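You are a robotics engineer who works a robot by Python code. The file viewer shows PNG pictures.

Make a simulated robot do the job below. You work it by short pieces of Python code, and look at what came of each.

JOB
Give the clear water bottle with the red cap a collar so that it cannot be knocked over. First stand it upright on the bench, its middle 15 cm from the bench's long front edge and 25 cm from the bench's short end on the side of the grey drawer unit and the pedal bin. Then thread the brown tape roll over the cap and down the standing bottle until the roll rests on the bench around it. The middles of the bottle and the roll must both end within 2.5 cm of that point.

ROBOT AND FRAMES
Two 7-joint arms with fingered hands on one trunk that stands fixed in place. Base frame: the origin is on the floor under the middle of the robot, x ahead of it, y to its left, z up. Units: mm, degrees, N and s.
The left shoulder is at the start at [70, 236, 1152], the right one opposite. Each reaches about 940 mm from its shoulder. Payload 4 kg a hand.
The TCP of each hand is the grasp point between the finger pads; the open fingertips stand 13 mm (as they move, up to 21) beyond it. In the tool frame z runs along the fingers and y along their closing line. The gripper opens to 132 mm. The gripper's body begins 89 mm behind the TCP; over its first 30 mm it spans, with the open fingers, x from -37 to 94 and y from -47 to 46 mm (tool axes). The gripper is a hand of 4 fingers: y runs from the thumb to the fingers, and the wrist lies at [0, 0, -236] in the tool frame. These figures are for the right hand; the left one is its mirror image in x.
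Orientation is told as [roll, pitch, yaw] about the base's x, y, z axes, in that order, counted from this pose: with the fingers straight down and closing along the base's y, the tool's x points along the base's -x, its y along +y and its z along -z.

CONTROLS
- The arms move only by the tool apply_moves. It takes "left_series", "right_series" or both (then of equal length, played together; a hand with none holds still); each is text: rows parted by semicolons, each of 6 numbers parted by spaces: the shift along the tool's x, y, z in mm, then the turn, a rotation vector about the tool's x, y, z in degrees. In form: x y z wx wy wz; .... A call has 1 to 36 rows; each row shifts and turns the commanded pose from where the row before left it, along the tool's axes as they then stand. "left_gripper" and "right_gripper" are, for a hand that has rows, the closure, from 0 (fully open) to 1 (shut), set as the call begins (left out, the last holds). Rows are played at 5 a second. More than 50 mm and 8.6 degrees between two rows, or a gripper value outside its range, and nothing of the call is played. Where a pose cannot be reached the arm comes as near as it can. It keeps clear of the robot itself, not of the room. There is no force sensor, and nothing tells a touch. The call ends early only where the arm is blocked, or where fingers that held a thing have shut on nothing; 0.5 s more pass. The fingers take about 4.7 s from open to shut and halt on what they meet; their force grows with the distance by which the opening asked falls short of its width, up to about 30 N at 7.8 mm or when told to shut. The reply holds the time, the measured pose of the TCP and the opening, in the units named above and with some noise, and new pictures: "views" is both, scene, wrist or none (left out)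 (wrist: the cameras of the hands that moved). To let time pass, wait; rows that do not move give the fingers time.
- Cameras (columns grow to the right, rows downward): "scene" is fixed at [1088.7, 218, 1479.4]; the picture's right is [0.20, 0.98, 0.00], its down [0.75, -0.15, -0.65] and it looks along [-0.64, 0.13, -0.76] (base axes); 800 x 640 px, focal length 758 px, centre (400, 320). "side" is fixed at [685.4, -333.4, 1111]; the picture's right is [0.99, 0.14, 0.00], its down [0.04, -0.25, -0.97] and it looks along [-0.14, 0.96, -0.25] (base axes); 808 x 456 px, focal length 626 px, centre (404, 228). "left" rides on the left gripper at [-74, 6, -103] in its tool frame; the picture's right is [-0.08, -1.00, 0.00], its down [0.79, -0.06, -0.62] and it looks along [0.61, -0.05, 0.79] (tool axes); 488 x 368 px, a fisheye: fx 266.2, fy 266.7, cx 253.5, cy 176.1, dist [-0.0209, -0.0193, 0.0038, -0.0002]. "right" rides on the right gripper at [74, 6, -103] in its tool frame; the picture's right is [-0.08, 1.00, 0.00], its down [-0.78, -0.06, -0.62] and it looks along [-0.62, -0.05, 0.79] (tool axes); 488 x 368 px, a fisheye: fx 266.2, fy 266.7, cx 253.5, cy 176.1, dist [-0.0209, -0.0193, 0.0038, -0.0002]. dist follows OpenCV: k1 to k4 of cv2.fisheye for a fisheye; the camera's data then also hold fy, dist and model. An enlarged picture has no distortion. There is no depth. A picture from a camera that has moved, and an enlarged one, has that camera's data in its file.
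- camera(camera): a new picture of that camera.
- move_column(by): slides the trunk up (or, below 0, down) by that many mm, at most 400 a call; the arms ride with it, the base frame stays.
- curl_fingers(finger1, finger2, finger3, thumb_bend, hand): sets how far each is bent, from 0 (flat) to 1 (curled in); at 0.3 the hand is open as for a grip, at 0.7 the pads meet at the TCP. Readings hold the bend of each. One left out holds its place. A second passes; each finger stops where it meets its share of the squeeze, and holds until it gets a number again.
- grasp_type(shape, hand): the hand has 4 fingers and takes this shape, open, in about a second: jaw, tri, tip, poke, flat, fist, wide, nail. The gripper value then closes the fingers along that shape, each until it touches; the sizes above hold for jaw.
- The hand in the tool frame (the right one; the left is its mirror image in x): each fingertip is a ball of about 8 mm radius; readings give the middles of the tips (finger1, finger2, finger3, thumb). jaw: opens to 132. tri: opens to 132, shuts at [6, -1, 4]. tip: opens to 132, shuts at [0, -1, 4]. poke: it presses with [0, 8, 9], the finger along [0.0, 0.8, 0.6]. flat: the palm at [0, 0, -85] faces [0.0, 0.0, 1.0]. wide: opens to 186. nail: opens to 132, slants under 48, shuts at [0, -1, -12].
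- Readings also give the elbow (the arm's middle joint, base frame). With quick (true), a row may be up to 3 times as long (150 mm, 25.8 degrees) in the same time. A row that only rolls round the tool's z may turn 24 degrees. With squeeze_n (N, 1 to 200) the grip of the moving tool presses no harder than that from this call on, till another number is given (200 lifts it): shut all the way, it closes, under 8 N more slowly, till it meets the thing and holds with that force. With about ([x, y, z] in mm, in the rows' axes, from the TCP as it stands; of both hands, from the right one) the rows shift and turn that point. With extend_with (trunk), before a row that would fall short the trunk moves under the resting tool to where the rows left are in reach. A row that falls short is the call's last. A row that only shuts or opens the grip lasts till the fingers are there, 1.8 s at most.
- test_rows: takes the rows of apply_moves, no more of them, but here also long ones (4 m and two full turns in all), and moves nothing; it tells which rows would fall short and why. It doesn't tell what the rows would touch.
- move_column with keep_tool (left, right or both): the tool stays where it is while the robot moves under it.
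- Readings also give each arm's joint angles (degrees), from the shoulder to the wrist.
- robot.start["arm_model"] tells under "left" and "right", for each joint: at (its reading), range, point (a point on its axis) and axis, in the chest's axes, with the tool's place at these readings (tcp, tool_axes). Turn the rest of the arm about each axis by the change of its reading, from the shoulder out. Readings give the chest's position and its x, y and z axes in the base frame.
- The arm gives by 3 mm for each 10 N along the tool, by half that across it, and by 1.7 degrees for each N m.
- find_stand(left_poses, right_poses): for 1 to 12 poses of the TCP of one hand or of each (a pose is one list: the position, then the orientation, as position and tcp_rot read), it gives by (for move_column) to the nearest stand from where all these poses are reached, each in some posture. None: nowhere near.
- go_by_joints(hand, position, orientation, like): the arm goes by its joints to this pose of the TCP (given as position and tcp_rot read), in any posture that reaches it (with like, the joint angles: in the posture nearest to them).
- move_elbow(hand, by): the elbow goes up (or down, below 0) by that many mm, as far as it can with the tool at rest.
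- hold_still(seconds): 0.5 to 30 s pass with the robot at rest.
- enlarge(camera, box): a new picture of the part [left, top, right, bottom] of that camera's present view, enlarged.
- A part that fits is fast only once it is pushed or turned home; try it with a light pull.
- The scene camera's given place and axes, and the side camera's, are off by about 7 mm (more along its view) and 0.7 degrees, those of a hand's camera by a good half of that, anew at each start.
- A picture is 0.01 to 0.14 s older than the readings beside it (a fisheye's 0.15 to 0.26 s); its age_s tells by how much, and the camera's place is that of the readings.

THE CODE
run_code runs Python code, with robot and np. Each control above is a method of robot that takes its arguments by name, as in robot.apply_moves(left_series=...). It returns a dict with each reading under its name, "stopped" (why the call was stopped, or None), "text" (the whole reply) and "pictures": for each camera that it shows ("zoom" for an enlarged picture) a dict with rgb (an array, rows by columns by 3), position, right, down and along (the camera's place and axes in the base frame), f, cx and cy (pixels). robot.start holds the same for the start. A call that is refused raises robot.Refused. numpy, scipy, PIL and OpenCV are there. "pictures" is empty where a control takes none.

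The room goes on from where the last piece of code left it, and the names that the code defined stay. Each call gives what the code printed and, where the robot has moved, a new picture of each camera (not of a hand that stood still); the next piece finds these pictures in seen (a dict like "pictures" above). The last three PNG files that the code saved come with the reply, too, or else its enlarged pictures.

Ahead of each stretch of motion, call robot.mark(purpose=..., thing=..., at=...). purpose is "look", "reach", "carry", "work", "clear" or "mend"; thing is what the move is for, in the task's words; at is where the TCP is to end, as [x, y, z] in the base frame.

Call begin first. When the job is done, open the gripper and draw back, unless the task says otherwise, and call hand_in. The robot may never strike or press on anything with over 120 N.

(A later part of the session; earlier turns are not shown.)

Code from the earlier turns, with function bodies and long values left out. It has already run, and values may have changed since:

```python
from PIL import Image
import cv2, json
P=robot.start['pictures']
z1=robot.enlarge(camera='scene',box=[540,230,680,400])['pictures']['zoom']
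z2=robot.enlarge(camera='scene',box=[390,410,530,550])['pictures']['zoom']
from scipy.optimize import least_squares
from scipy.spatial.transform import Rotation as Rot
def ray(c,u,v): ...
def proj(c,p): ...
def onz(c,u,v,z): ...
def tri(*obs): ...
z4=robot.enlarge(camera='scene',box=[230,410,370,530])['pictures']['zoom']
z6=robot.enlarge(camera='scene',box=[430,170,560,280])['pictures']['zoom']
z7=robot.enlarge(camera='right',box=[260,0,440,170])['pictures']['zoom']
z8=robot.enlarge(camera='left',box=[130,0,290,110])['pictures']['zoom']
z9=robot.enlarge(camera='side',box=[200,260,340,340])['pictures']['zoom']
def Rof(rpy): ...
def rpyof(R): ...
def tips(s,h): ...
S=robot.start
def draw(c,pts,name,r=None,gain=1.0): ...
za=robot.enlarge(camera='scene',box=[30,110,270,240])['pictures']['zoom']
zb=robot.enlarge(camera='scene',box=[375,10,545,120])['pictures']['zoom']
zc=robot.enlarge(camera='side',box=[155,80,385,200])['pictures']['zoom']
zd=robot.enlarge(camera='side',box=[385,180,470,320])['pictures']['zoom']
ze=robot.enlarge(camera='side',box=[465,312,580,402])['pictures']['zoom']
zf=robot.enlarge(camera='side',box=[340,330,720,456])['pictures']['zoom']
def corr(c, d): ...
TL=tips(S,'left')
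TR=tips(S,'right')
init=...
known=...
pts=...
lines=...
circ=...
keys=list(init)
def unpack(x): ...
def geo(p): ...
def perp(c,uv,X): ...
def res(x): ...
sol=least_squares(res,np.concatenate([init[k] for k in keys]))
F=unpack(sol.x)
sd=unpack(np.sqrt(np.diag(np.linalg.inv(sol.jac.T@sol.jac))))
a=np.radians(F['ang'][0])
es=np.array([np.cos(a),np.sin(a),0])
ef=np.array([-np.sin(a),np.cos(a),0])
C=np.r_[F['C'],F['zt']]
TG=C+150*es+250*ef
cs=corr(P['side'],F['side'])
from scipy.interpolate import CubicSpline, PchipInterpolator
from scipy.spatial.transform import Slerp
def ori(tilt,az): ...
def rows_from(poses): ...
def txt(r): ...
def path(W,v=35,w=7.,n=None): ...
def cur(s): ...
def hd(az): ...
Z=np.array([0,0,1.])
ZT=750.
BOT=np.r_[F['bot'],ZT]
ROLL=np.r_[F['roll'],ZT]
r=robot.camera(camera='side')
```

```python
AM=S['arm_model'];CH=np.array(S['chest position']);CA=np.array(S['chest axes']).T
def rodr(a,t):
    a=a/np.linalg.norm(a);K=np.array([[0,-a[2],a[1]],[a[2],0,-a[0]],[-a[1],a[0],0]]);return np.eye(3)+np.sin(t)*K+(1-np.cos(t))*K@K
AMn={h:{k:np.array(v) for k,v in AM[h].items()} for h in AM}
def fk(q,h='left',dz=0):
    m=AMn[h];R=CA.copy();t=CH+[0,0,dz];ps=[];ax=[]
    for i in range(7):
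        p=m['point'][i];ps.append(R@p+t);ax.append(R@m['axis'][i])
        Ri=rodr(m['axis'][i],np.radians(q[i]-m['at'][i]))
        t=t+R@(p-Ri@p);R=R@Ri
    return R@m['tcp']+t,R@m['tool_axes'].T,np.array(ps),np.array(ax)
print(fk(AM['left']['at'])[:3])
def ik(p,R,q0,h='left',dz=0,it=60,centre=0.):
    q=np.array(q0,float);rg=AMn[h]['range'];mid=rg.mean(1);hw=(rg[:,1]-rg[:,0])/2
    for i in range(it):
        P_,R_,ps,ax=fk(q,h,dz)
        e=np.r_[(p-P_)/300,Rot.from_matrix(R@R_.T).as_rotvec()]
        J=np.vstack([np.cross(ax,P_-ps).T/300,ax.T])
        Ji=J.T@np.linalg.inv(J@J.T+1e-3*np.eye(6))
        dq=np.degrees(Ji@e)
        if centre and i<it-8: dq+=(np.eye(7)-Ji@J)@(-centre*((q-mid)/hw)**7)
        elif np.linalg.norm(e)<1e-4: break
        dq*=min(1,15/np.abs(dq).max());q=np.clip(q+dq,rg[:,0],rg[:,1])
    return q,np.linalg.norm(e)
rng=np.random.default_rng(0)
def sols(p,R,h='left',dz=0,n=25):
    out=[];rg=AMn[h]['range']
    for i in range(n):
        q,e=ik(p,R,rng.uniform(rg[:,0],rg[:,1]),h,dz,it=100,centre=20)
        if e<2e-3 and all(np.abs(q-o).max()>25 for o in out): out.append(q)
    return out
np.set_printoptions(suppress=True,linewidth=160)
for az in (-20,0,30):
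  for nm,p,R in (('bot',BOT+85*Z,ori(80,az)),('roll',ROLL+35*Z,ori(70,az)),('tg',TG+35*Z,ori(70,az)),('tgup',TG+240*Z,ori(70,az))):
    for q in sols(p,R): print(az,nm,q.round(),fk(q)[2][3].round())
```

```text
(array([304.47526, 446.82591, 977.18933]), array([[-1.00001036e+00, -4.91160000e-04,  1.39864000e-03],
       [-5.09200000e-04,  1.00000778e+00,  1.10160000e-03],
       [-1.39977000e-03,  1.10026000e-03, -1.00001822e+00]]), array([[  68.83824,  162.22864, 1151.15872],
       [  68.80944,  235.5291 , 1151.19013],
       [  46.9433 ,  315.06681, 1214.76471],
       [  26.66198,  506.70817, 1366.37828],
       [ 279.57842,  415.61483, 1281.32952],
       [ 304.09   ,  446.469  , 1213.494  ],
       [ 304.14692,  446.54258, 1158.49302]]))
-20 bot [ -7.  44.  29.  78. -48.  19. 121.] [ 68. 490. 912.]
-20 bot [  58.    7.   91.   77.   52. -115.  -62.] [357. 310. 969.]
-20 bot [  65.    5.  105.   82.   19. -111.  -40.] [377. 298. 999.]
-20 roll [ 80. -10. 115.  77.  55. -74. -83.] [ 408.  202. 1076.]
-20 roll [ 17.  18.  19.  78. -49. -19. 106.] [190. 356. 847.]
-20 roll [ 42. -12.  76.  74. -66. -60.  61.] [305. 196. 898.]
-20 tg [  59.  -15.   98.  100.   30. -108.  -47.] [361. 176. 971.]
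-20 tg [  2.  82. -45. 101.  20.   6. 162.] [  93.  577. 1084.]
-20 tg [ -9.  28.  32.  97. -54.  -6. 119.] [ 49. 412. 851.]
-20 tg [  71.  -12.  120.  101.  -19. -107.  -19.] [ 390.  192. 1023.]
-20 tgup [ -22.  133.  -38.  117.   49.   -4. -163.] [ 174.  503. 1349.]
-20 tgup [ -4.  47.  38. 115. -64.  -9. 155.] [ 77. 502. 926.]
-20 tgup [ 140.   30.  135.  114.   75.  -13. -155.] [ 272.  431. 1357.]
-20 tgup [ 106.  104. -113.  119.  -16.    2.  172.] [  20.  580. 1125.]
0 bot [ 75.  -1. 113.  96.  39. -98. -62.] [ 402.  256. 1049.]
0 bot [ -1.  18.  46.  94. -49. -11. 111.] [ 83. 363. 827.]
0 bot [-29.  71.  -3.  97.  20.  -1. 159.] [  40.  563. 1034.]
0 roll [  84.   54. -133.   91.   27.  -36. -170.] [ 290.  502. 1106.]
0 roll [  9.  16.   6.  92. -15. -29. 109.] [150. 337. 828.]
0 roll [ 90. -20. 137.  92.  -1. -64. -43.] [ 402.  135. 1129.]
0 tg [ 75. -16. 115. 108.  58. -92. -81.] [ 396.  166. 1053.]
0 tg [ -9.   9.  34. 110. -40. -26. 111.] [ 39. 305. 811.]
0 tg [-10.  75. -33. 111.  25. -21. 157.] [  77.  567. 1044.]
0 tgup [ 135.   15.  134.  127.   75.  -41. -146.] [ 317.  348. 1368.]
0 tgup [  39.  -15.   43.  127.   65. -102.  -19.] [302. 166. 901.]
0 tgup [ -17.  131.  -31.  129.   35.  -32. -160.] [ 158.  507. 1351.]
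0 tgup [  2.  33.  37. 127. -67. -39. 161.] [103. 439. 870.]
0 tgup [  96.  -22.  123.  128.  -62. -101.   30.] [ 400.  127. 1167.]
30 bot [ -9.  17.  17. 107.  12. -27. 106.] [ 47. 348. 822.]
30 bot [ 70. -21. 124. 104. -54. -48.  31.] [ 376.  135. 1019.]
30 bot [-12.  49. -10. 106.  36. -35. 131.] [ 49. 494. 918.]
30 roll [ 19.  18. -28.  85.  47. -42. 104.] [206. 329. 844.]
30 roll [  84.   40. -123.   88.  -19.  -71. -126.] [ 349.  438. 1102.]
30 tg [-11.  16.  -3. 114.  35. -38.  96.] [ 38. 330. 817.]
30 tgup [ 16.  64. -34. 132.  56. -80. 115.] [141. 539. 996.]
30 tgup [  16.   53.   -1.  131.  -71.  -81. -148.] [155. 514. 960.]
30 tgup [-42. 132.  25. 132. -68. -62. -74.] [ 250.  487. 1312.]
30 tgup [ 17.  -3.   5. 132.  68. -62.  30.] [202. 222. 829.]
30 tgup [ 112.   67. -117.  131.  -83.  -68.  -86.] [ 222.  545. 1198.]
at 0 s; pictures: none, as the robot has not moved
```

```python
q0=np.array(S['left_joint angles']);RG=AMn['left']['range']
def marg(q): return np.minimum(q-RG[:,0],RG[:,1]-q).min()
import time;t0=time.time()
for dz in (0,-100,-200):
 for az in (-15,0,15,30):
  s=''
  for nm,p,R in (('roll',ROLL+35*Z,ori(62,az)),('tgup',TG+235*Z,ori(62,az)),('tg',TG+35*Z,ori(62,az))):
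    q,e=ik(p,R,q0,dz=dz,it=120,centre=20)
    s+=f' | {nm} {q.round().astype(int)} e{e:.2f} m{marg(q):.0f}'
  print(dz,az,s)
print(time.time()-t0)
q1=[0,25,0,100,10,-30,110]
for dz in (0,100,200):
 for az in (0,15,30,40):
  s=''
  for nm,p,R in (('roll',ROLL+35*Z,ori(68,az)),('tgup',TG+235*Z,ori(68,az)),('tg',TG+35*Z,ori(68,az))):
    q,e=ik(p,R,q1,dz=dz,it=120,centre=20)
    s+=f' | {nm} {q.round().astype(int)} e{e:.2f} m{marg(q):.0f}'
  print(dz,az,s)
```

```text
0 -15  | roll [ -66  144    4   87   36  -22 -146] e0.36 m0 | tgup [ -13  133  -34  121   29   -6 -159] e0.00 m13 | tg [  59   87 -102  106   14   -6 -172] e0.34 m0
0 0  | roll [ -66  147    9   93   20  -39 -133] e0.29 m0 | tgup [  -8  128  -26  128   11  -26 -151] e0.00 m16 | tg [  66   84 -112  113   20  -28 -172] e0.27 m0
0 15  | roll [ -66  147   20   95   -9  -50 -112] e0.35 m0 | tgup [ -12  119   -6  132  -20  -44 -131] e0.00 m12 | tg [  82   76 -131  116   26  -50 -172] e0.15 m0
0 30  | roll [-66 147  34  92 -44 -53 -83] e0.60 m0 | tgup [-36 128  24 130 -62 -50 -85] e0.00 m14 | tg [-66 135  19 116 -27 -70 -97] e0.15 m0
-100 -15  | roll [ -57  137    7   96   23  -16 -149] e0.00 m9 | tgup [  10  131  -31  122    7    4 -153] e0.00 m16 | tg [ -39  131  -28  114   46  -14 -164] e0.00 m8
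-100 0  | roll [ -58  138   15  102    7  -34 -138] e0.00 m8 | tgup [  15  123  -21  129  -16  -15 -143] e0.00 m15 | tg [ -37  130  -22  122   36  -34 -158] e0.00 m14
-100 15  | roll [ -62  140   29  103  -20  -46 -117] e0.00 m4 | tgup [   1  115    6  132  -47  -32 -123] e0.00 m12 | tg [  44   88  -70  127   -5  -52 -170] e0.00 m2
-100 30  | roll [-66 147  40  96 -53 -48 -87] e0.14 m0 | tgup [-19 130  24 130 -66 -35 -88] e0.00 m14 | tg [-54 130  23 125 -49 -63 -88] e0.00 m12
-200 -15  | roll [ -41  133    8  102   10  -10 -147] e0.00 m14 | tgup [  21  129  -20  117  -11   14 -148] e0.00 m18 | tg [ -13  133  -34  121   29   -6 -159] e0.00 m13
-200 0  | roll [ -43  133   19  107   -9  -27 -136] e0.00 m14 | tgup [  21  121   -6  123  -35   -4 -138] e0.00 m21 | tg [  -8  128  -26  128   11  -26 -151] e0.00 m16
-200 15  | roll [ -51  136   34  107  -34  -39 -115] e0.00 m11 | tgup [   6  121   15  126  -55  -17 -119] e0.00 m18 | tg [ -12  119   -6  132  -20  -44 -131] e0.00 m12
-200 30  | roll [-59 145  46 100 -62 -42 -90] e0.00 m2 | tgup [ -8 133  27 125 -68 -19 -94] e0.00 m14 | tg [-36 128  24 130 -62 -50 -85] e0.00 m14
1.4570937156677246
0 0  | roll [ 10  11  12  92 -19 -33 103] e0.00 m34 | tgup [  2  35  35 127 -68 -39 164] e0.00 m8 | tg [ -9   9  34 110 -41 -29 113] e0.00 m32
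0 15  | roll [ 10  12  -4  93  13 -38 100] e0.00 m35 | tgup [ 16   7  40 131 -75 -68 149] e0.00 m9 | tg [-14  10  18 115  -7 -36 107] e0.00 m29
0 30  | roll [ 18  12 -20  86  44 -40  96] e0.00 m35 | tgup [ 12  58 -27 132  54 -81 111] e0.00 m12 | tg [-10  16  -3 114  35 -41  96] e0.00 m30
0 40  | roll [ 24   6 -22  78  59 -38  91] e0.00 m25 | tgup [ 24 -14   7 128  76 -46  18] e0.00 m8 | tg [ -3  10  -8 110  53 -39  83] e0.00 m31
100 0  | roll [ 10  12   7  76 -13 -18 100] e0.00 m35 | tgup [ -2  14  39 121 -58 -39 132] e0.00 m23 | tg [-12  12  26  96 -29 -15 105] e0.00 m35
100 15  | roll [ 10  10  -5  77  13 -22 102] e0.00 m33 | tgup [ -6   7  27 126 -23 -53 113] e0.00 m18 | tg [-15  11  13 100  -1 -21 105] e0.00 m34
100 30  | roll [ 17   8 -17  70  38 -25 104] e0.00 m31 | tgup [ -3  19  -4 125  45 -57  83] e0.00 m19 | tg [-11  13  -3  99  30 -26 102] e0.00 m36
100 40  | roll [ 23   4 -22  60  51 -27 106] e0.00 m27 | tgup [  5   1  -2 121  63 -46  56] e0.00 m21 | tg [ -5  11 -10  95  47 -28  99] e0.00 m34
200 0  | roll [ 16  11   4  52 -10   0  97] e0.00 m34 | tgup [ -9   9  34 110 -41 -29 113] e0.00 m32 | tg [ -9  14  18  76 -21   0 100] e0.00 m37
200 15  | roll [ 16   6  -3  53  12  -3 102] e0.00 m29 | tgup [-14  10  18 115  -7 -36 107] e0.00 m29 | tg [-10  10  10  80   2  -5 103] e0.00 m33
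200 30  | roll [ 23   1  -9  43  33  -4 108] e0.00 m24 | tgup [-10  16  -3 114  35 -41  96] e0.00 m30 | tg [ -7   8  -1  79  26 -10 106] e0.00 m31
200 40  | roll [ 33  -7   4  26  41   7 104] e0.00 m16 | tgup [ -3  10  -8 110  53 -39  83] e0.00 m31 | tg [ -2   6  -7  74  41 -13 108] e0.00 m29
at 0 s; pictures: none, as the robot has not moved
```

```python
AZ=30;Rb=ori(82,AZ);Rr=ori(72,AZ);DZ=130
for back,up in ((150,140),(170,170)):
    pa=BOT-back*hd(AZ)+up*Z
    qa,e=ik(pa,Rb,q1,dz=DZ,it=120,centre=20);print(pa.round(),qa.round(),e)
    for t in np.linspace(0,1,15):
        q=q0+(qa-q0)*t;p,R,ps,_=fk(q,dz=DZ)
        pts_=p+np.array([[-23,74,5],[23,74,5],[0,-76,4],[-94,0,-100],[0,0,-85]])@R.T
        db=min(np.linalg.norm(x-(BOT+Z*np.clip(x[2]-ZT,0,180)))-28 for x in pts_)
        print(round(t,2),p.round(),R[:,2].round(2),'elbow',ps[3].round(),'minz',pts_[:,2].min().round(),'dbottle',round(db))
print(robot.find_stand(left_poses=[list(p)+list(rpyof(R)) for p,R in ((pa,Rb),(BOT+85*Z,Rb),(TG+85*Z-60*hd(AZ),Rb),(ROLL+37*Z,Rr),(TG+245*Z,Rr),(TG+37*Z,Rr))])['text'])
```

```text
[462. 478. 890.] [-32.  12.   7. 116.  27. -10. 105.] 4.7901942793613735e-05
0.0 [ 305.  447. 1107.] [ 0.  0. -1.] elbow [  27.  507. 1496.] minz 1102.0 dbottle 289
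0.07 [ 348.  399. 1078.] [ 0.08 -0.16 -0.98] elbow [  52.  535. 1459.] minz 1059.0 dbottle 254
0.14 [ 386.  347. 1058.] [ 0.16 -0.34 -0.93] elbow [  72.  557. 1415.] minz 1026.0 dbottle 245
0.21 [ 419.  296. 1050.] [ 0.23 -0.5  -0.84] elbow [  88.  573. 1367.] minz 1003.0 dbottle 240
0.29 [ 449.  251. 1051.] [ 0.31 -0.64 -0.71] elbow [  97.  581. 1316.] minz 996.0 dbottle 230
0.36 [ 478.  218. 1061.] [ 0.4  -0.74 -0.55] elbow [ 100.  582. 1264.] minz 1007.0 dbottle 237
0.43 [ 506.  198. 1074.] [ 0.5  -0.78 -0.38] elbow [  96.  576. 1212.] minz 1027.0 dbottle 259
0.5 [ 533.  196. 1087.] [ 0.61 -0.77 -0.21] elbow [  86.  563. 1163.] minz 1017.0 dbottle 291
0.57 [ 557.  210. 1095.] [ 0.72 -0.69 -0.06] elbow [  70.  543. 1116.] minz 1020.0 dbottle 294
0.64 [ 575.  240. 1093.] [ 0.83 -0.56  0.05] elbow [  50.  516. 1075.] minz 1031.0 dbottle 271
0.71 [ 584.  283. 1079.] [ 0.92 -0.38  0.12] elbow [  25.  484. 1040.] minz 1005.0 dbottle 246
0.79 [ 581.  334. 1049.] [ 0.98 -0.16  0.13] elbow [  -2.  446. 1012.] minz 978.0 dbottle 221
0.86 [ 561.  387. 1006.] [0.99 0.07 0.08] elbow [-31. 404. 993.] minz 952.0 dbottle 126
0.93 [522. 437. 952.] [ 0.96  0.29 -0.01] elbow [-59. 358. 981.] minz 923.0 dbottle 73
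1.0 [462. 478. 890.] [ 0.86  0.5  -0.14] elbow [-86. 310. 978.] minz 867.0 dbottle 132
[445. 468. 920.] [-36.  13.   7. 123.  29. -13. 104.] 7.898646825192242e-05
0.0 [ 305.  447. 1107.] [ 0.  0. -1.] elbow [  27.  507. 1496.] minz 1102.0 dbottle 289
0.07 [ 345.  397. 1075.] [ 0.07 -0.16 -0.98] elbow [  52.  535. 1459.] minz 1056.0 dbottle 255
0.14 [ 379.  342. 1053.] [ 0.14 -0.34 -0.93] elbow [  74.  557. 1416.] minz 1021.0 dbottle 250
0.21 [ 409.  288. 1043.] [ 0.21 -0.5  -0.84] elbow [  89.  573. 1368.] minz 996.0 dbottle 244
0.29 [ 436.  240. 1044.] [ 0.29 -0.64 -0.71] elbow [  98.  581. 1317.] minz 989.0 dbottle 239
0.36 [ 461.  202. 1054.] [ 0.37 -0.75 -0.55] elbow [  99.  583. 1265.] minz 1000.0 dbottle 252
0.43 [ 487.  180. 1069.] [ 0.47 -0.8  -0.38] elbow [  94.  577. 1214.] minz 1023.0 dbottle 279
0.5 [ 511.  174. 1085.] [ 0.58 -0.79 -0.21] elbow [  82.  564. 1164.] minz 1014.0 dbottle 315
0.57 [ 534.  186. 1096.] [ 0.7  -0.71 -0.06] elbow [  64.  544. 1119.] minz 1021.0 dbottle 318
0.64 [ 553.  216. 1098.] [ 0.81 -0.58  0.05] elbow [  41.  518. 1079.] minz 1036.0 dbottle 296
0.71 [ 563.  259. 1088.] [ 0.91 -0.4   0.12] elbow [  14.  486. 1045.] minz 1014.0 dbottle 273
0.79 [ 560.  311. 1064.] [ 0.98 -0.18  0.13] elbow [ -16.  449. 1019.] minz 993.0 dbottle 247
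0.86 [ 542.  368. 1026.] [0.99 0.06 0.08] elbow [ -47.  407. 1001.] minz 971.0 dbottle 158
0.93 [504. 422. 976.] [ 0.96  0.29 -0.01] elbow [-78. 362. 991.] minz 948.0 dbottle 103
1.0 [445. 468. 920.] [ 0.86  0.5  -0.14] elbow [-106.  315.  990.] minz 897.0 dbottle 150
by: 0.0
at 0 s; pictures: scene, side
```

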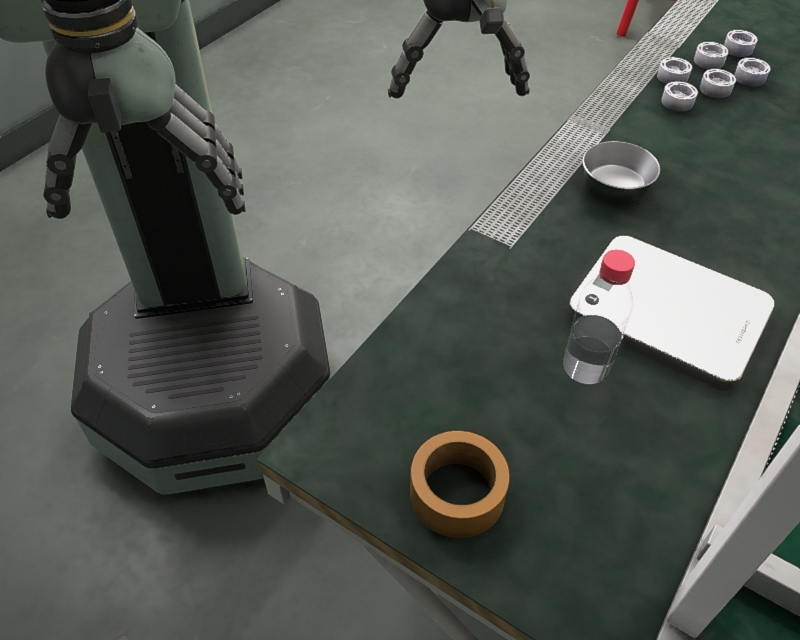

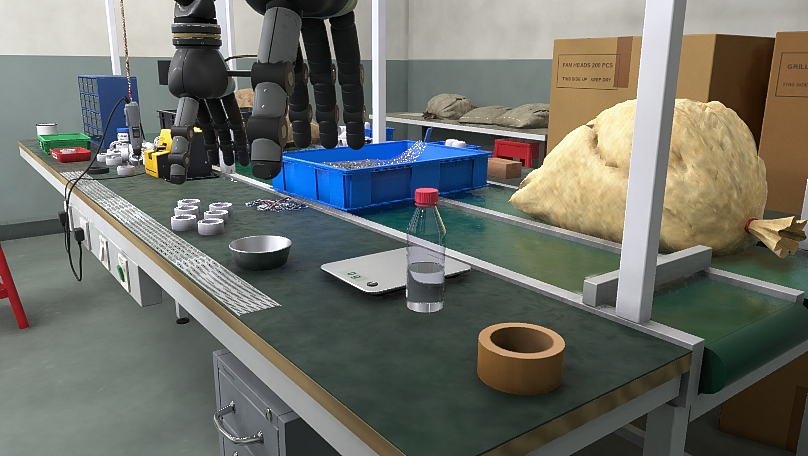

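```python
def handballs(p,R,sx):
    B=[]
    for x in(-23,0,23):
        for y,z in((74,5),(71,-16),(62,-47),(48,-70)): B.append((x,y,z,11))
    for y,z in((-76,4),(-71,-16),(-58,-47),(-45,-70)): B.append((0,y,z,13))
    B+=[(0,0,-125,50),(sx*76,6,-103,22),(sx*55,6,-125,15),(0,0,-180,42),(0,0,-236,55)]
    B=np.array(B,float);return p+B[:,:3]@R.T,B[:,3]
qr=np.array(S['right_joint angles'])
for DZ in (130,):
  pr,Rr_,_,_=fk(qr,'right',DZ);HB,HR=handballs(pr,Rr_,1)
  for back,up in ((150,140),(150,110),(130,120)):
   for az in (30,20):
    pa=BOT-back*hd(az)+up*Z
    for seed in ([0,15,10,100,10,-30,105],[-10,40,-10,106,36,-35,125],[-10,60,-20,106,36,-35,140]):
        qa,e=ik(pa,ori(82,az),seed,dz=DZ,it=120)
        m1=m2=1e9;mz=1e9;dev=0;p0=fk(q0,dz=DZ)[0];u=(pa-p0)/np.linalg.norm(pa-p0)
        for t in np.linspace(0,1,50):
            p,R,ps,_=fk(q0+(qa-q0)*t,dz=DZ);b,r=handballs(p,R,-1)
            m1=min(m1,(np.linalg.norm(b[:,None]-HB,axis=2)-r[:,None]-HR).min())
            m2=min(m2,min(np.linalg.norm(x-(BOT+Z*np.clip(x[2]-ZT,0,165)))-28-rr for x,rr in zip(b,r)));mz=min(mz,(b[:,2]-r).min())
            dev=max(dev,np.linalg.norm(np.cross(p-p0,u)))
        print(DZ,back,up,az,qa.round(),'hand',round(m1),'bottle',round(m2),'minz',round(mz),'dev',round(dev),ps[3].round())
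cS=corr(P['scene'],F['scene']);print('wall',onz(cS,200,48,0),onz(cS,278,5,0),onz(cS,0,178,0))
```

```text
130 150 140 30 [-31.   7.  11. 116.  21.  -9. 102.] hand -8 bottle 69 minz 856 dev 327 [-84. 283. 972.]
130 150 140 30 [-31.  37. -15. 114.  55. -17. 117.] hand 43 bottle 64 minz 856 dev 287 [ -49.  439. 1023.]
130 150 140 30 [-25.  49. -30. 113.  67. -23. 122.] hand 66 bottle 63 minz 856 dev 264 [  -7.  485. 1050.]
130 150 140 20 [-36.  13.  21. 114.   6.  -3. 113.] hand 13 bottle 59 minz 856 dev 310 [-108.  323.  993.]
130 150 140 20 [-41.  45.  -6. 113.  44. -10. 131.] hand 74 bottle 55 minz 856 dev 275 [ -70.  480. 1075.]
130 150 140 20 [-35.  60. -24. 111.  60. -16. 138.] hand 102 bottle 52 minz 856 dev 246 [ -15.  529. 1112.]
130 150 110 30 [-30.   6.  11. 111.  22.  -4. 103.] hand 1 bottle 53 minz 826 dev 323 [-79. 280. 968.]
130 150 110 30 [-29.  35. -17. 108.  54. -14. 120.] hand 59 bottle 49 minz 826 dev 283 [ -44.  429. 1014.]
130 150 110 30 [-23.  46. -32. 107.  66. -20. 125.] hand 85 bottle 46 minz 826 dev 260 [  -5.  473. 1037.]
130 150 110 20 [-35.  12.  19. 109.   7.   1. 112.] hand 24 bottle 44 minz 826 dev 307 [-100.  320.  988.]
130 150 110 20 [-38.  43.  -9. 107.  44.  -6. 131.] hand 86 bottle 41 minz 826 dev 271 [ -65.  469. 1059.]
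130 150 110 20 [-32.  56. -27. 105.  59. -12. 138.] hand 115 bottle 39 minz 826 dev 243 [ -16.  515. 1090.]
130 130 120 30 [-28.   8.  12. 110.  21.  -7. 104.] hand -5 bottle 44 minz 836 dev 323 [-64. 288. 963.]
130 130 120 30 [-27.  37. -16. 108.  52. -16. 120.] hand 56 bottle 38 minz 836 dev 281 [ -33.  436. 1014.]
130 130 120 30 [-21.  47. -30. 107.  64. -22. 126.] hand 83 bottle 36 minz 836 dev 257 [   5.  480. 1041.]
130 130 120 20 [-32.  14.  20. 109.   6.  -2. 113.] hand 20 bottle 34 minz 836 dev 306 [-86. 327. 982.]
130 130 120 20 [-36.  44.  -8. 107.  42.  -8. 132.] hand 82 bottle 30 minz 836 dev 267 [ -54.  474. 1058.]
130 130 120 20 [-30.  57. -26. 105.  56. -14. 139.] hand 113 bottle 27 minz 836 dev 239 [  -7.  519. 1092.]
wall [-1622.17515818     5.38857283     0.        ] [-1902.52868869   321.81569587     0.        ] [-957.43560746 -614.73213075    0.        ]
at 0 s; pictures: none, as the robot has not moved
```

```python
pa=BOT-185*hd(26)+145*Z;Ra=ori(82,25)
qa,e=ik(pa,Ra,[-10,38,-8,106,36,-35,125],dz=130,it=120);print(pa,qa.round())
robot.mark(purpose='reach',thing='clear water bottle with the red cap',at=[float(x) for x in (BOT+85*Z).round(1)])
s=robot.move_column(by=130);print(s['left_position'],s['stopped'])
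try:
    s=robot.go_by_joints(hand='left',position=pa.round(1).tolist(),orientation=[0,-82,25],like=qa.round(1).tolist())
    print(s['text'])
except robot.Refused as ex: print('refused',ex)
```

```text
[425.68386255 471.66574198 895.        ] [-41.  39. -10. 118.  51. -12. 121.]
[307.7, 449.9, 1105.2] None
time: 8.7
left_position: [426.3, 471.7, 895.4]
left_tcp_rot: [-0.8, -81.8, 25.8]
left_width: 132.0
left_shape: jaw
left_bend: [0.3, 0.3, 0.3, 0.3]
left_fingertips: [[-22.8, 74.6, 4.9], [-0.3, 74.5, 4.8], [23.3, 73.7, 5.7], [0.1, -76.6, 4.5]]
left_joint angles: [-42.0, 38.4, -9.7, 119.1, 50.4, -11.4, 120.2]
left_elbow: [-92.8, 448.2, 1055.3]
right_position: [549.5, 106.0, 1179.4]
right_tcp_rot: [-0.1, 0.1, 0.2]
right_width: 132.1
right_shape: jaw
right_bend: [0.3, 0.3, 0.3, 0.3]
right_fingertips: [[23.0, 74.1, 5.6], [-0.3, 74.1, 5.5], [-22.9, 74.5, 4.8], [0.3, -74.9, 4.2]]
right_joint angles: [127.0, -17.3, -116.2, 53.6, -83.6, 50.1, 65.2]
right_elbow: [334.6, -105.5, 1467.5]
trunk travel left (down, up): [-761.0, 179.0]
chest position: [1.6, 2.8, 1281.8]
chest axes: [[1.0, 0.0, -0.0021], [0.0, 1.0, -0.002], [0.0021, 0.002, 1.0]]
at 9 s; pictures: scene, right, left, side
```

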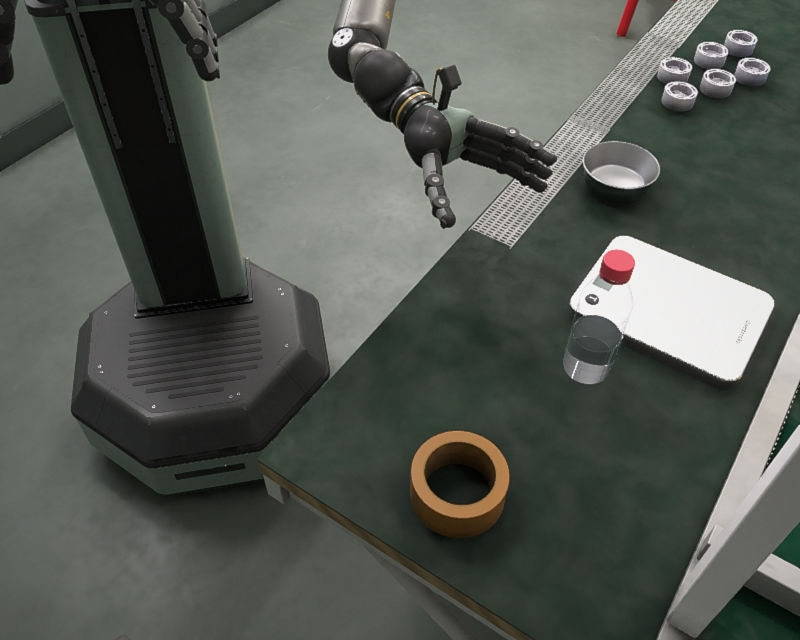

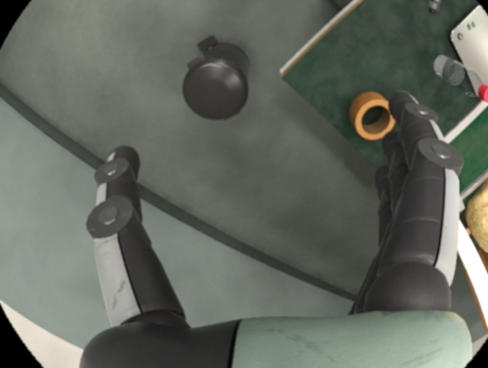

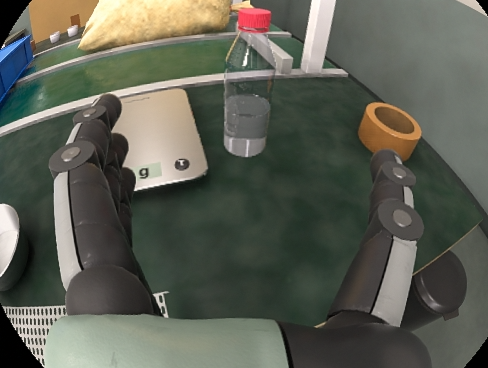

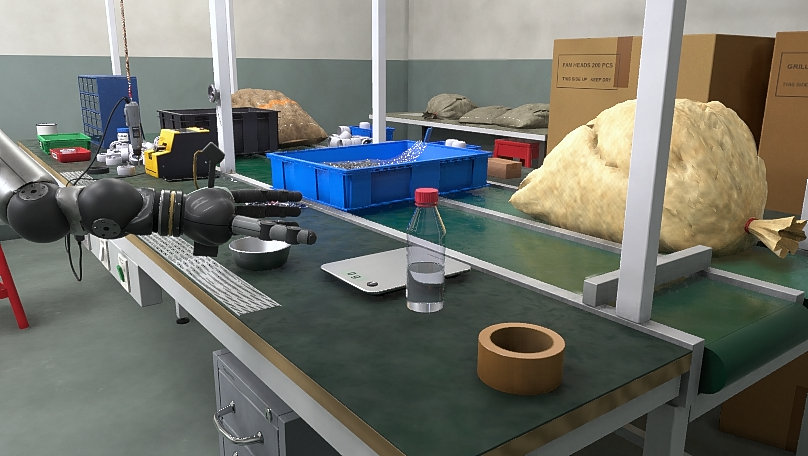

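```python
def ring(c,z,r,n=60):
    t=np.linspace(0,2*np.pi,n);return np.stack([c[0]+r*np.cos(t),c[1]+r*np.sin(t),np.full(n,z)],1)
def over(c,rings,balls,name,gain=1.3):
    im=np.clip(255*(c['rgb']/255.)**(1/gain),0,255).astype(np.uint8).copy()
    for g in rings:
        for u,v in proj(c,g):
            if abs(u)<3000 and abs(v)<3000: cv2.circle(im,(int(round(u)),int(round(v))),1,(0,255,255),-1)
    for p in balls:
        u,v=proj(c,p)[0];rr=int(round(8*c['f']/((np.array(p)-c['position'])@c['along'])))
        if abs(u)<3000 and abs(v)<3000: cv2.circle(im,(int(round(u)),int(round(v))),abs(rr),(255,255,0),1)
    Image.fromarray(im).save(name)
def zoom(cam,box): return corr(robot.enlarge(camera=cam,box=[int(b) for b in box])['pictures']['zoom'],F[cam])
def brings(b): return [ring(b,b[2],27.7),ring(b,b[2]+179,16.7)]
def rrings(b): return [ring(b,b[2],49.9),ring(b,b[2]+44,49.9),ring(b,b[2]+44,36.3)]
s1=s
y1=zoom('side',[0,130,340,290]);y2=zoom('left',[170,0,320,175]);y3=zoom('scene',[390,60,570,240])
p,R=cur(s)
grid=p+np.array([[x,0,z] for x in (0,40,50,60,70) for z in range(-240,1,10)])@R.T
over(y1,[grid],tips(s,'left'),'a.png');over(y2,brings(BOT),[],'b.png');over(y3,[],tips(s,'left'),'c.png')
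```

```text
at 9 s; pictures: a.png, b.png, c.png
```

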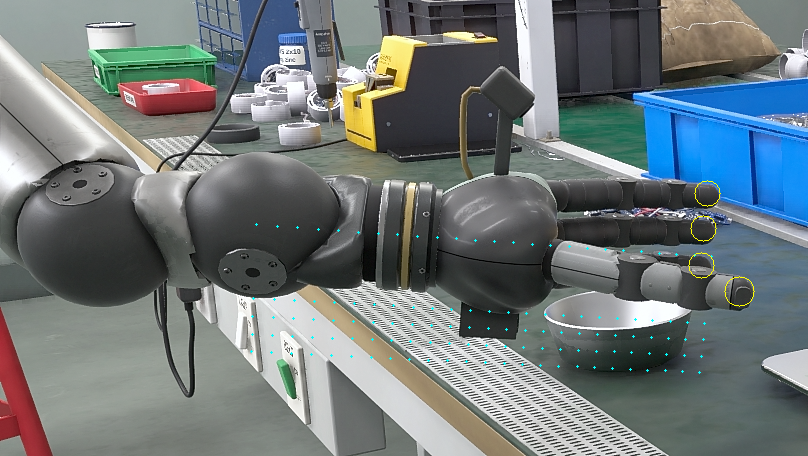

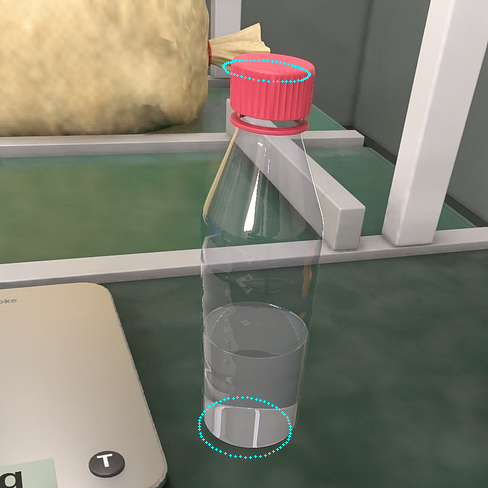

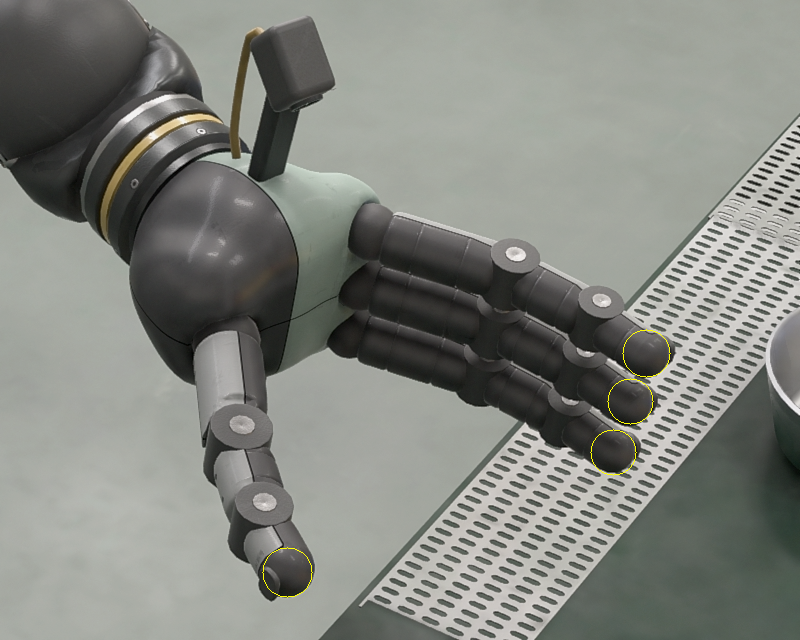

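```python
def rawzoom(cam,box): return robot.enlarge(camera=cam,box=[int(b) for b in box])['pictures']['zoom']
w1=rawzoom('left',[70,70,190,200]);w2=rawzoom('left',[335,85,440,190]);w3=rawzoom('left',[170,0,320,175])
over(corr(w1,F['left']),[],tips(s,'left'),'a.png',1.6);over(corr(w2,F['left']),rrings(ROLL),tips(s,'left'),'b.png',1.4);over(corr(w3,F['left']),[],[],'c.png')
for w in (w1,w2): print(proj(corr(w,F['left']),tips(s,'left')).round(),w['position'],w['along'],w['f'])
print(w3['position'],w3['along'],p+R@[-74,6,-103])
```

```text
[[ 180.  194.]
 [ 224.  319.]
 [ 267.  421.]
 [1075.  374.]] [341.2 438.5 983.6] [ 0.6479  0.247  -0.7206] 727.1
[[-801.  174.]
 [-752.  314.]
 [-704.  427.]
 [ 200.  375.]] [341.2 438.5 983.6] [ 0.6479  0.247  -0.7206] 813.5
[341.2 438.5 983.6] [ 0.6479  0.247  -0.7206] [340.86425539 438.65973218 983.3208408 ]
at 9 s; pictures: a.png, b.png, c.png
```

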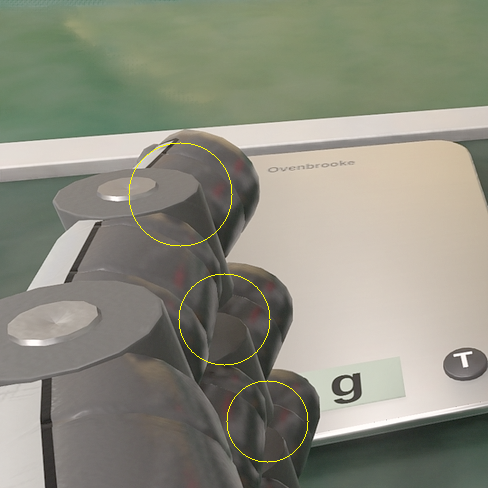

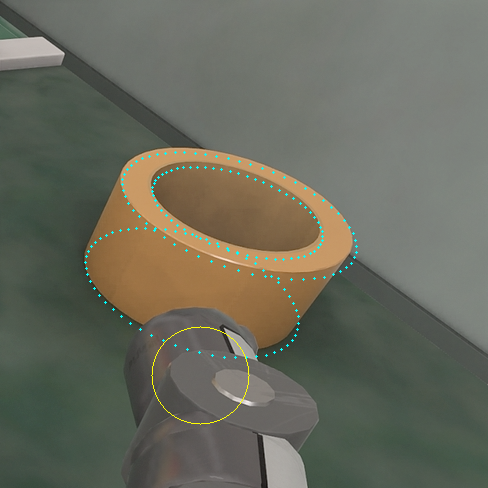

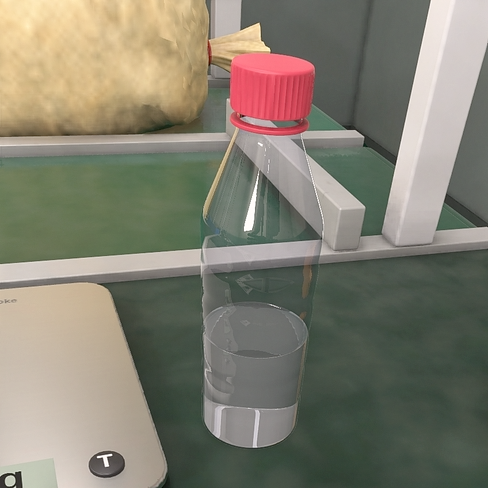

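```python
T1=tips(s1,'left')
known+=[('left',w1,T1[0],(201,185)),('left',w1,T1[2],(277,412)),('left',w2,T1[3],(186,364))]
y1r=rawzoom('side',[0,130,340,290]);y3r=rawzoom('scene',[390,60,570,240])
known+=[('side',y1r,T1[0],(707,195)),('side',y1r,T1[3],(738,291)),('scene',y3r,T1[0],(648,349)),('scene',y3r,T1[2],(615,449)),('scene',y3r,T1[3],(288,568))]
pts+=[('left',w3,'btn',(107,462))]
circ+=[('left',w3,'cap',[(232,62),(315,68),(274,54)]),('left',w3,'bb',[(250,448),(204,418),(296,420)]),('left',w2,'ri',[(153,185),(324,231),(210,164),(270,251)]),('left',w2,'ro',[(122,174),(355,235),(190,149),(285,272)])]
init={k:F[k] for k in keys}
sol=least_squares(res,np.concatenate([init[k] for k in keys]))
F=unpack(sol.x);sd=unpack(np.sqrt(np.diag(np.linalg.inv(sol.jac.T@sol.jac))))
for k in keys: print(k,F[k].round(2),sd[k].round(2))
print(sol.fun.round(1))
a=np.radians(F['ang'][0]);es=np.array([np.cos(a),np.sin(a),0]);ef=np.array([-np.sin(a),np.cos(a),0])
C=np.r_[F['C'],F['zt']];TG=C+150*es+250*ef;print('target',TG)
ZT=F['zt'][0];BOT=np.r_[F['bot'],ZT];ROLL=np.r_[F['roll'],ZT]
for AZ in (22,26,30):
    Rb=ori(82,25);Rr=ori(70,AZ)
    W=[cur(s),(BOT+85*Z,Rb),(BOT+115*Z,Rb),(TG+85*Z,Rb),(TG+90*Z-65*hd(25),Rb),(ROLL+60*Z-130*hd(AZ),Rr),(ROLL+37*Z,Rr),(ROLL+240*Z-60*hd(AZ),Rr),(TG+240*Z,Rr),(TG+37*Z,Rr),(TG+60*Z-90*hd(AZ),Rr),(TG+130*Z-150*hd(AZ),Rr)]
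    print(AZ,robot.test_rows(left_series=txt(rows_from(W)))['text'],(TG-ROLL)@hd(AZ+90))
```

```text
scene [ 0.1   7.22 -3.34  0.62  0.11 -0.48] [2.02 1.77 2.74 0.11 0.13 0.1 ]
side [ 2.63  3.12  1.98 -0.15 -0.04 -0.21] [1.73 1.46 2.62 0.1  0.12 0.11]
left [ 1.2   3.7  -1.16  0.01  0.01  0.09] [1.17 1.02 0.84 0.18 0.16 0.13]
right [-2.34  2.88  3.51 -0.25 -0.29  0.11] [1.74 1.8  3.93 0.22 0.22 0.18]
zt [751.85] [1.08]
C [645.65 151.91] [1.12 1.11]
ang [44.75] [0.1]
A [330.72 474.92 751.27] [1.05 1.06 1.22]
B [377.38 521.34] [0.99 1.15]
bot [593.62 551.15] [0.88 1.04]
bh [179.07] [0.71]
br [27.32] [0.32]
cr [16.63] [0.25]
roll [728.13 357.28] [1.15 0.92]
rh [43.5] [0.43]
ro [49.82] [0.27]
ri [36.18] [0.24]
btn [505.3  588.37 770.68] [0.9 1.3 1.2]
[ 0.   1.8 -0.5  1.4  0.2 -1.1  0.7  0.8  0.3 -0.3 -0.1 -0.5  0.5  1.5 -0.3  0.1  0.   0.3 -1.   1.2  0.8 -0.9 -1.1  0.4 -0.3  1.8 -0.   1.1 -0.7  0.3  0.3
 -0.3 -0.7  0.6 -0.2 -0.4  0.3  0.5  0.3  0.1 -0.2  1.  -0.4 -0.2 -0.1 -0.5  0.4 -0.3 -0.4  0.2 -0.1  0.7 -0.2  0.9 -0.3  0.7 -0.1  0.9 -2.1  0.9 -0.3  0.4
 -0.5  0.9 -0.5  0.6 -0.6 -0.5 -0.5 -0.3 -0.8 -0.3 -0.5 -0.6  0.2 -0.5  0.   0.5 -0.2 -0.4  0.2  0.  -1.1 -0.1 -0.3  1.   0.3  1.1 -0.1  0.5 -0.3 -0.3 -0.2
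 -0.5  0.2  0.6  0.5  0.2  0.1 -0.1 -0.2  0.   0.4 -0.9  0.   0.6 -0.2 -0.8  0.  -0.4 -0.5  0.   0.8  0.2 -0.5 -0.7 -0.2  0.6  1.1  0.  -0.6  0.7 -0.9  0.3
 -1.5  1.5  0.7  0.  -0.3  0.5 -1.3 -0.   1.5  0.3  0.6 -0.9 -0.8  0.8 -0.1 -1.  -0. ]
target [576.16578704 435.05248817 751.84697708]
22 every row is in reach
left fingertips at the last pose, as now bent (base frame): [[420.0, 452.0, 901.0], [413.0, 449.0, 880.0], [406.0, 446.0, 858.0], [468.0, 310.0, 880.0]] 129.03525360214098
26 every row is in reach
left fingertips at the last pose, as now bent (base frame): [[420.0, 441.0, 901.0], [413.0, 438.0, 880.0], [406.0, 435.0, 858.0], [477.0, 303.0, 880.0]] 136.51731723862034
30 every row is in reach
left fingertips at the last pose, as now bent (base frame): [[419.0, 430.0, 901.0], [413.0, 427.0, 880.0], [406.0, 423.0, 858.0], [487.0, 296.0, 880.0]] 143.33428222818583
at 9 s; pictures: scene, side, 033_zoom.png, 034_zoom.png
```

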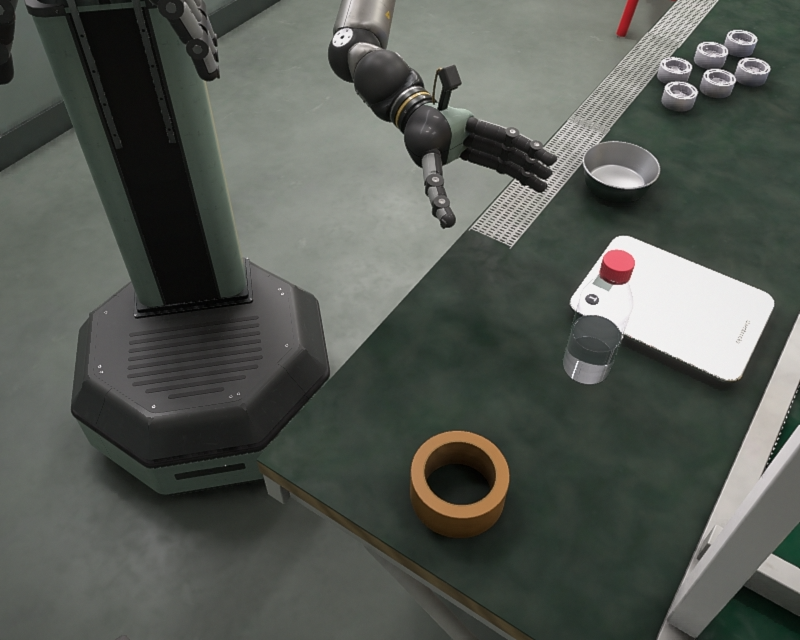

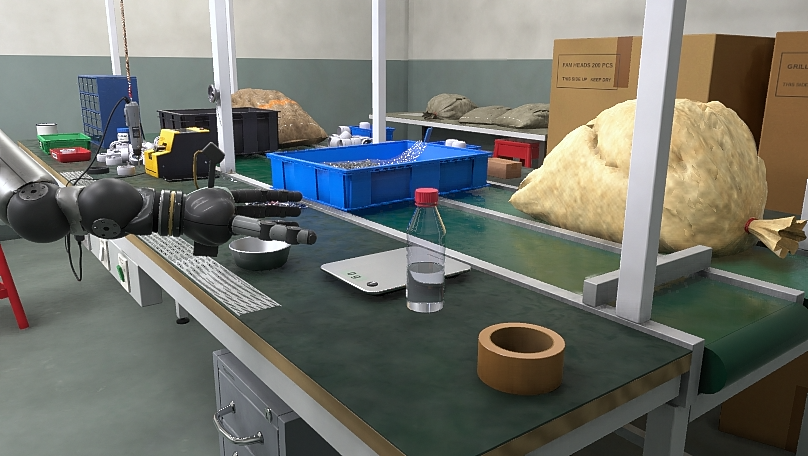

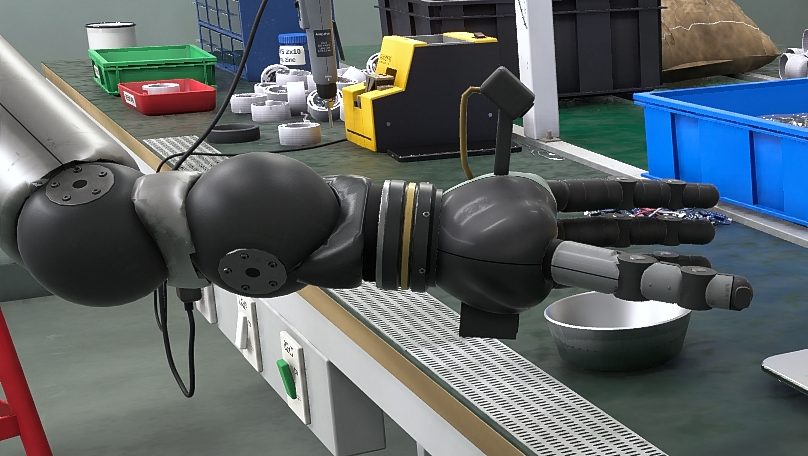

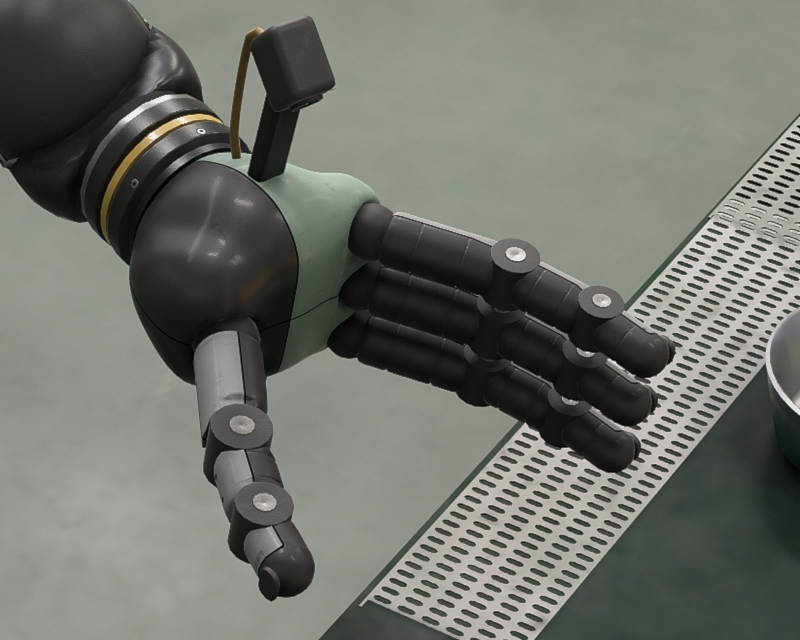

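```python
AZ=28;Rb=ori(84,25);Rr=ori(70,AZ)
cmd=(pa.round(1),ori(82,25))
def go(W,v=35,w=7.,n=None,**kw):
    global cmd,s
    ps=path([cmd]+W,v,w,n);r=rows_from(ps)
    assert np.linalg.norm(r[:,:3],axis=1).max()<50 and np.linalg.norm(r[:,3:],axis=1).max()<8.6 and len(r)<=36,r
    s=robot.apply_moves(left_series=txt(r),**kw);cmd=ps[-1];rep();return s
def rep():
    p,R=cur(s)
    print('t',s['time'],'stopped',s['stopped'],'pos',p,'err',(p-cmd[0]).round(1),Rot.from_matrix(R@cmd[1].T).as_rotvec(degrees=True).round(1),'w',s['left_width'],'q',s['left_joint angles'],'\n tips',s['left_fingertips'],s['left_bend'])
def L(p): return [round(float(x),1) for x in p]
pg=BOT+83*Z-3*hd(25)
robot.mark(purpose='reach',thing='clear water bottle with the red cap',at=L(pg))
go([(pg-75*hd(25)+14*Z,Rb),(pg,Rb)],v=28,left_gripper=0.25)
y=zoom('left',[110,30,400,270]);over(y,brings(BOT)+[ring(BOT,ZT+83,27.5)],tips(s,'left'),'a.png')
y=zoom('scene',[500,220,690,400]);over(y,brings(BOT)+[ring(BOT,ZT+83,27.5)],tips(s,'left'),'b.png')
```

```text
t 10.9 stopped None pos [591.7 550.  833.9] err [ 0.8  0.1 -0.9] [-0.4  0.   0.1] w 96.2 q [-9.7, 35.1, -11.8, 83.3, 33.6, -6.0, 130.4] 
 tips [[-23.2, 58.0, 5.0], [-0.2, 57.7, 5.1], [22.4, 57.2, 5.0], [0.3, -59.7, 3.6]] [0.4, 0.4, 0.4, 0.41]
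at 11 s; pictures: scene, left, side, a.png, b.png
```

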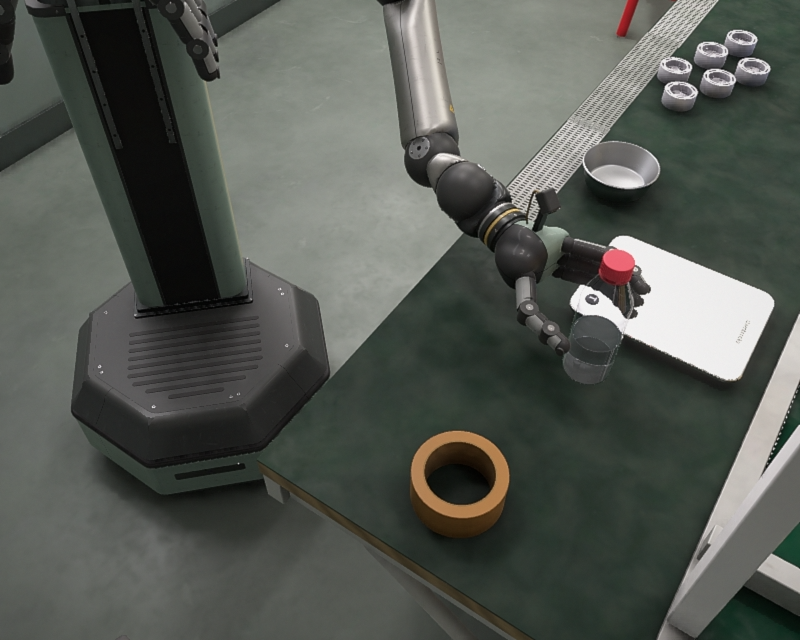

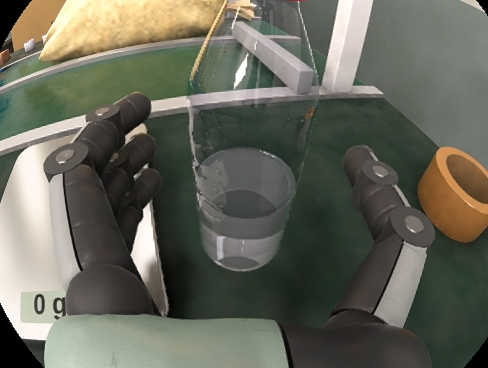

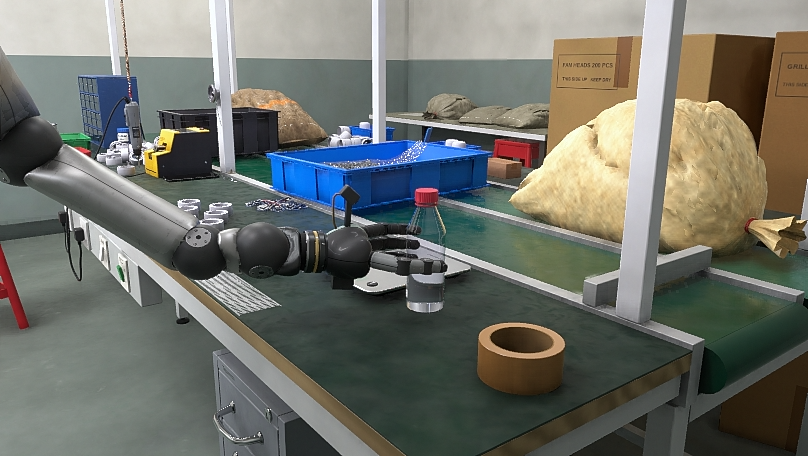

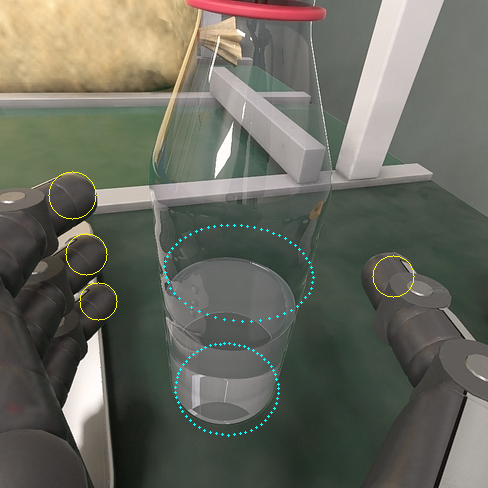

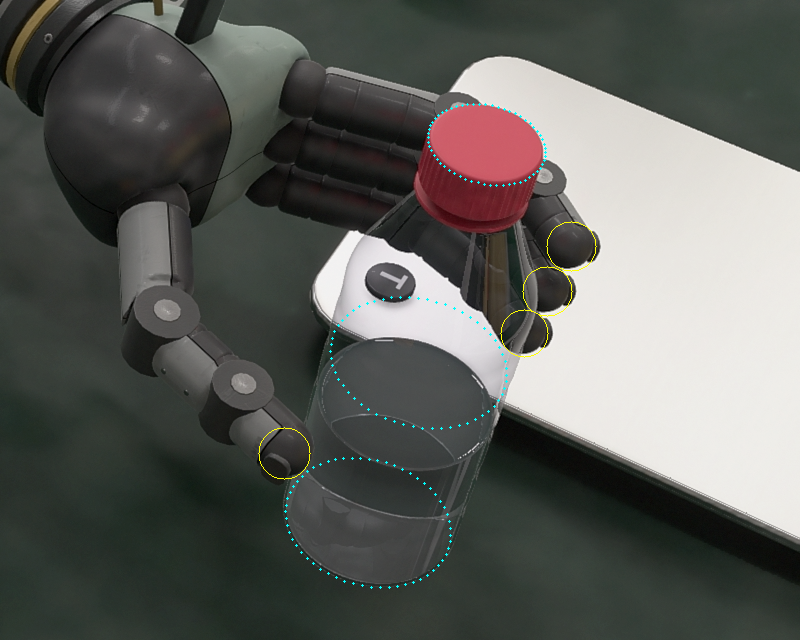

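```python
pg=pg+2*hd(25)
robot.mark(purpose='reach',thing='clear water bottle with the red cap',at=L(pg))
go([(pg,Rb)],n=9,left_gripper=1.0,squeeze_n=14)
y=zoom('left',[110,30,400,270]);over(y,brings(BOT)+[ring(BOT,ZT+83,27.5)],tips(s,'left'),'a.png')
y=zoom('scene',[500,220,690,400]);over(y,brings(BOT),tips(s,'left'),'b.png')
y=zoom('side',[330,175,520,325]);over(y,brings(BOT),tips(s,'left'),'c.png')
```

```text
t 15.0 stopped None pos [592.2 550.9 834.3] err [-0.5  0.2 -0.5] [-0. -0.  0.] w 51.6 q [-9.5, 35.0, -11.8, 83.1, 33.6, -5.9, 130.0] 
 tips [[-23.0, 30.7, 5.1], [0.4, 31.1, 3.8], [23.5, 31.5, 4.5], [0.4, -37.7, 3.4]] [0.56, 0.56, 0.56, 0.53]
at 15 s; pictures: scene, left, side, a.png, b.png, c.png
```

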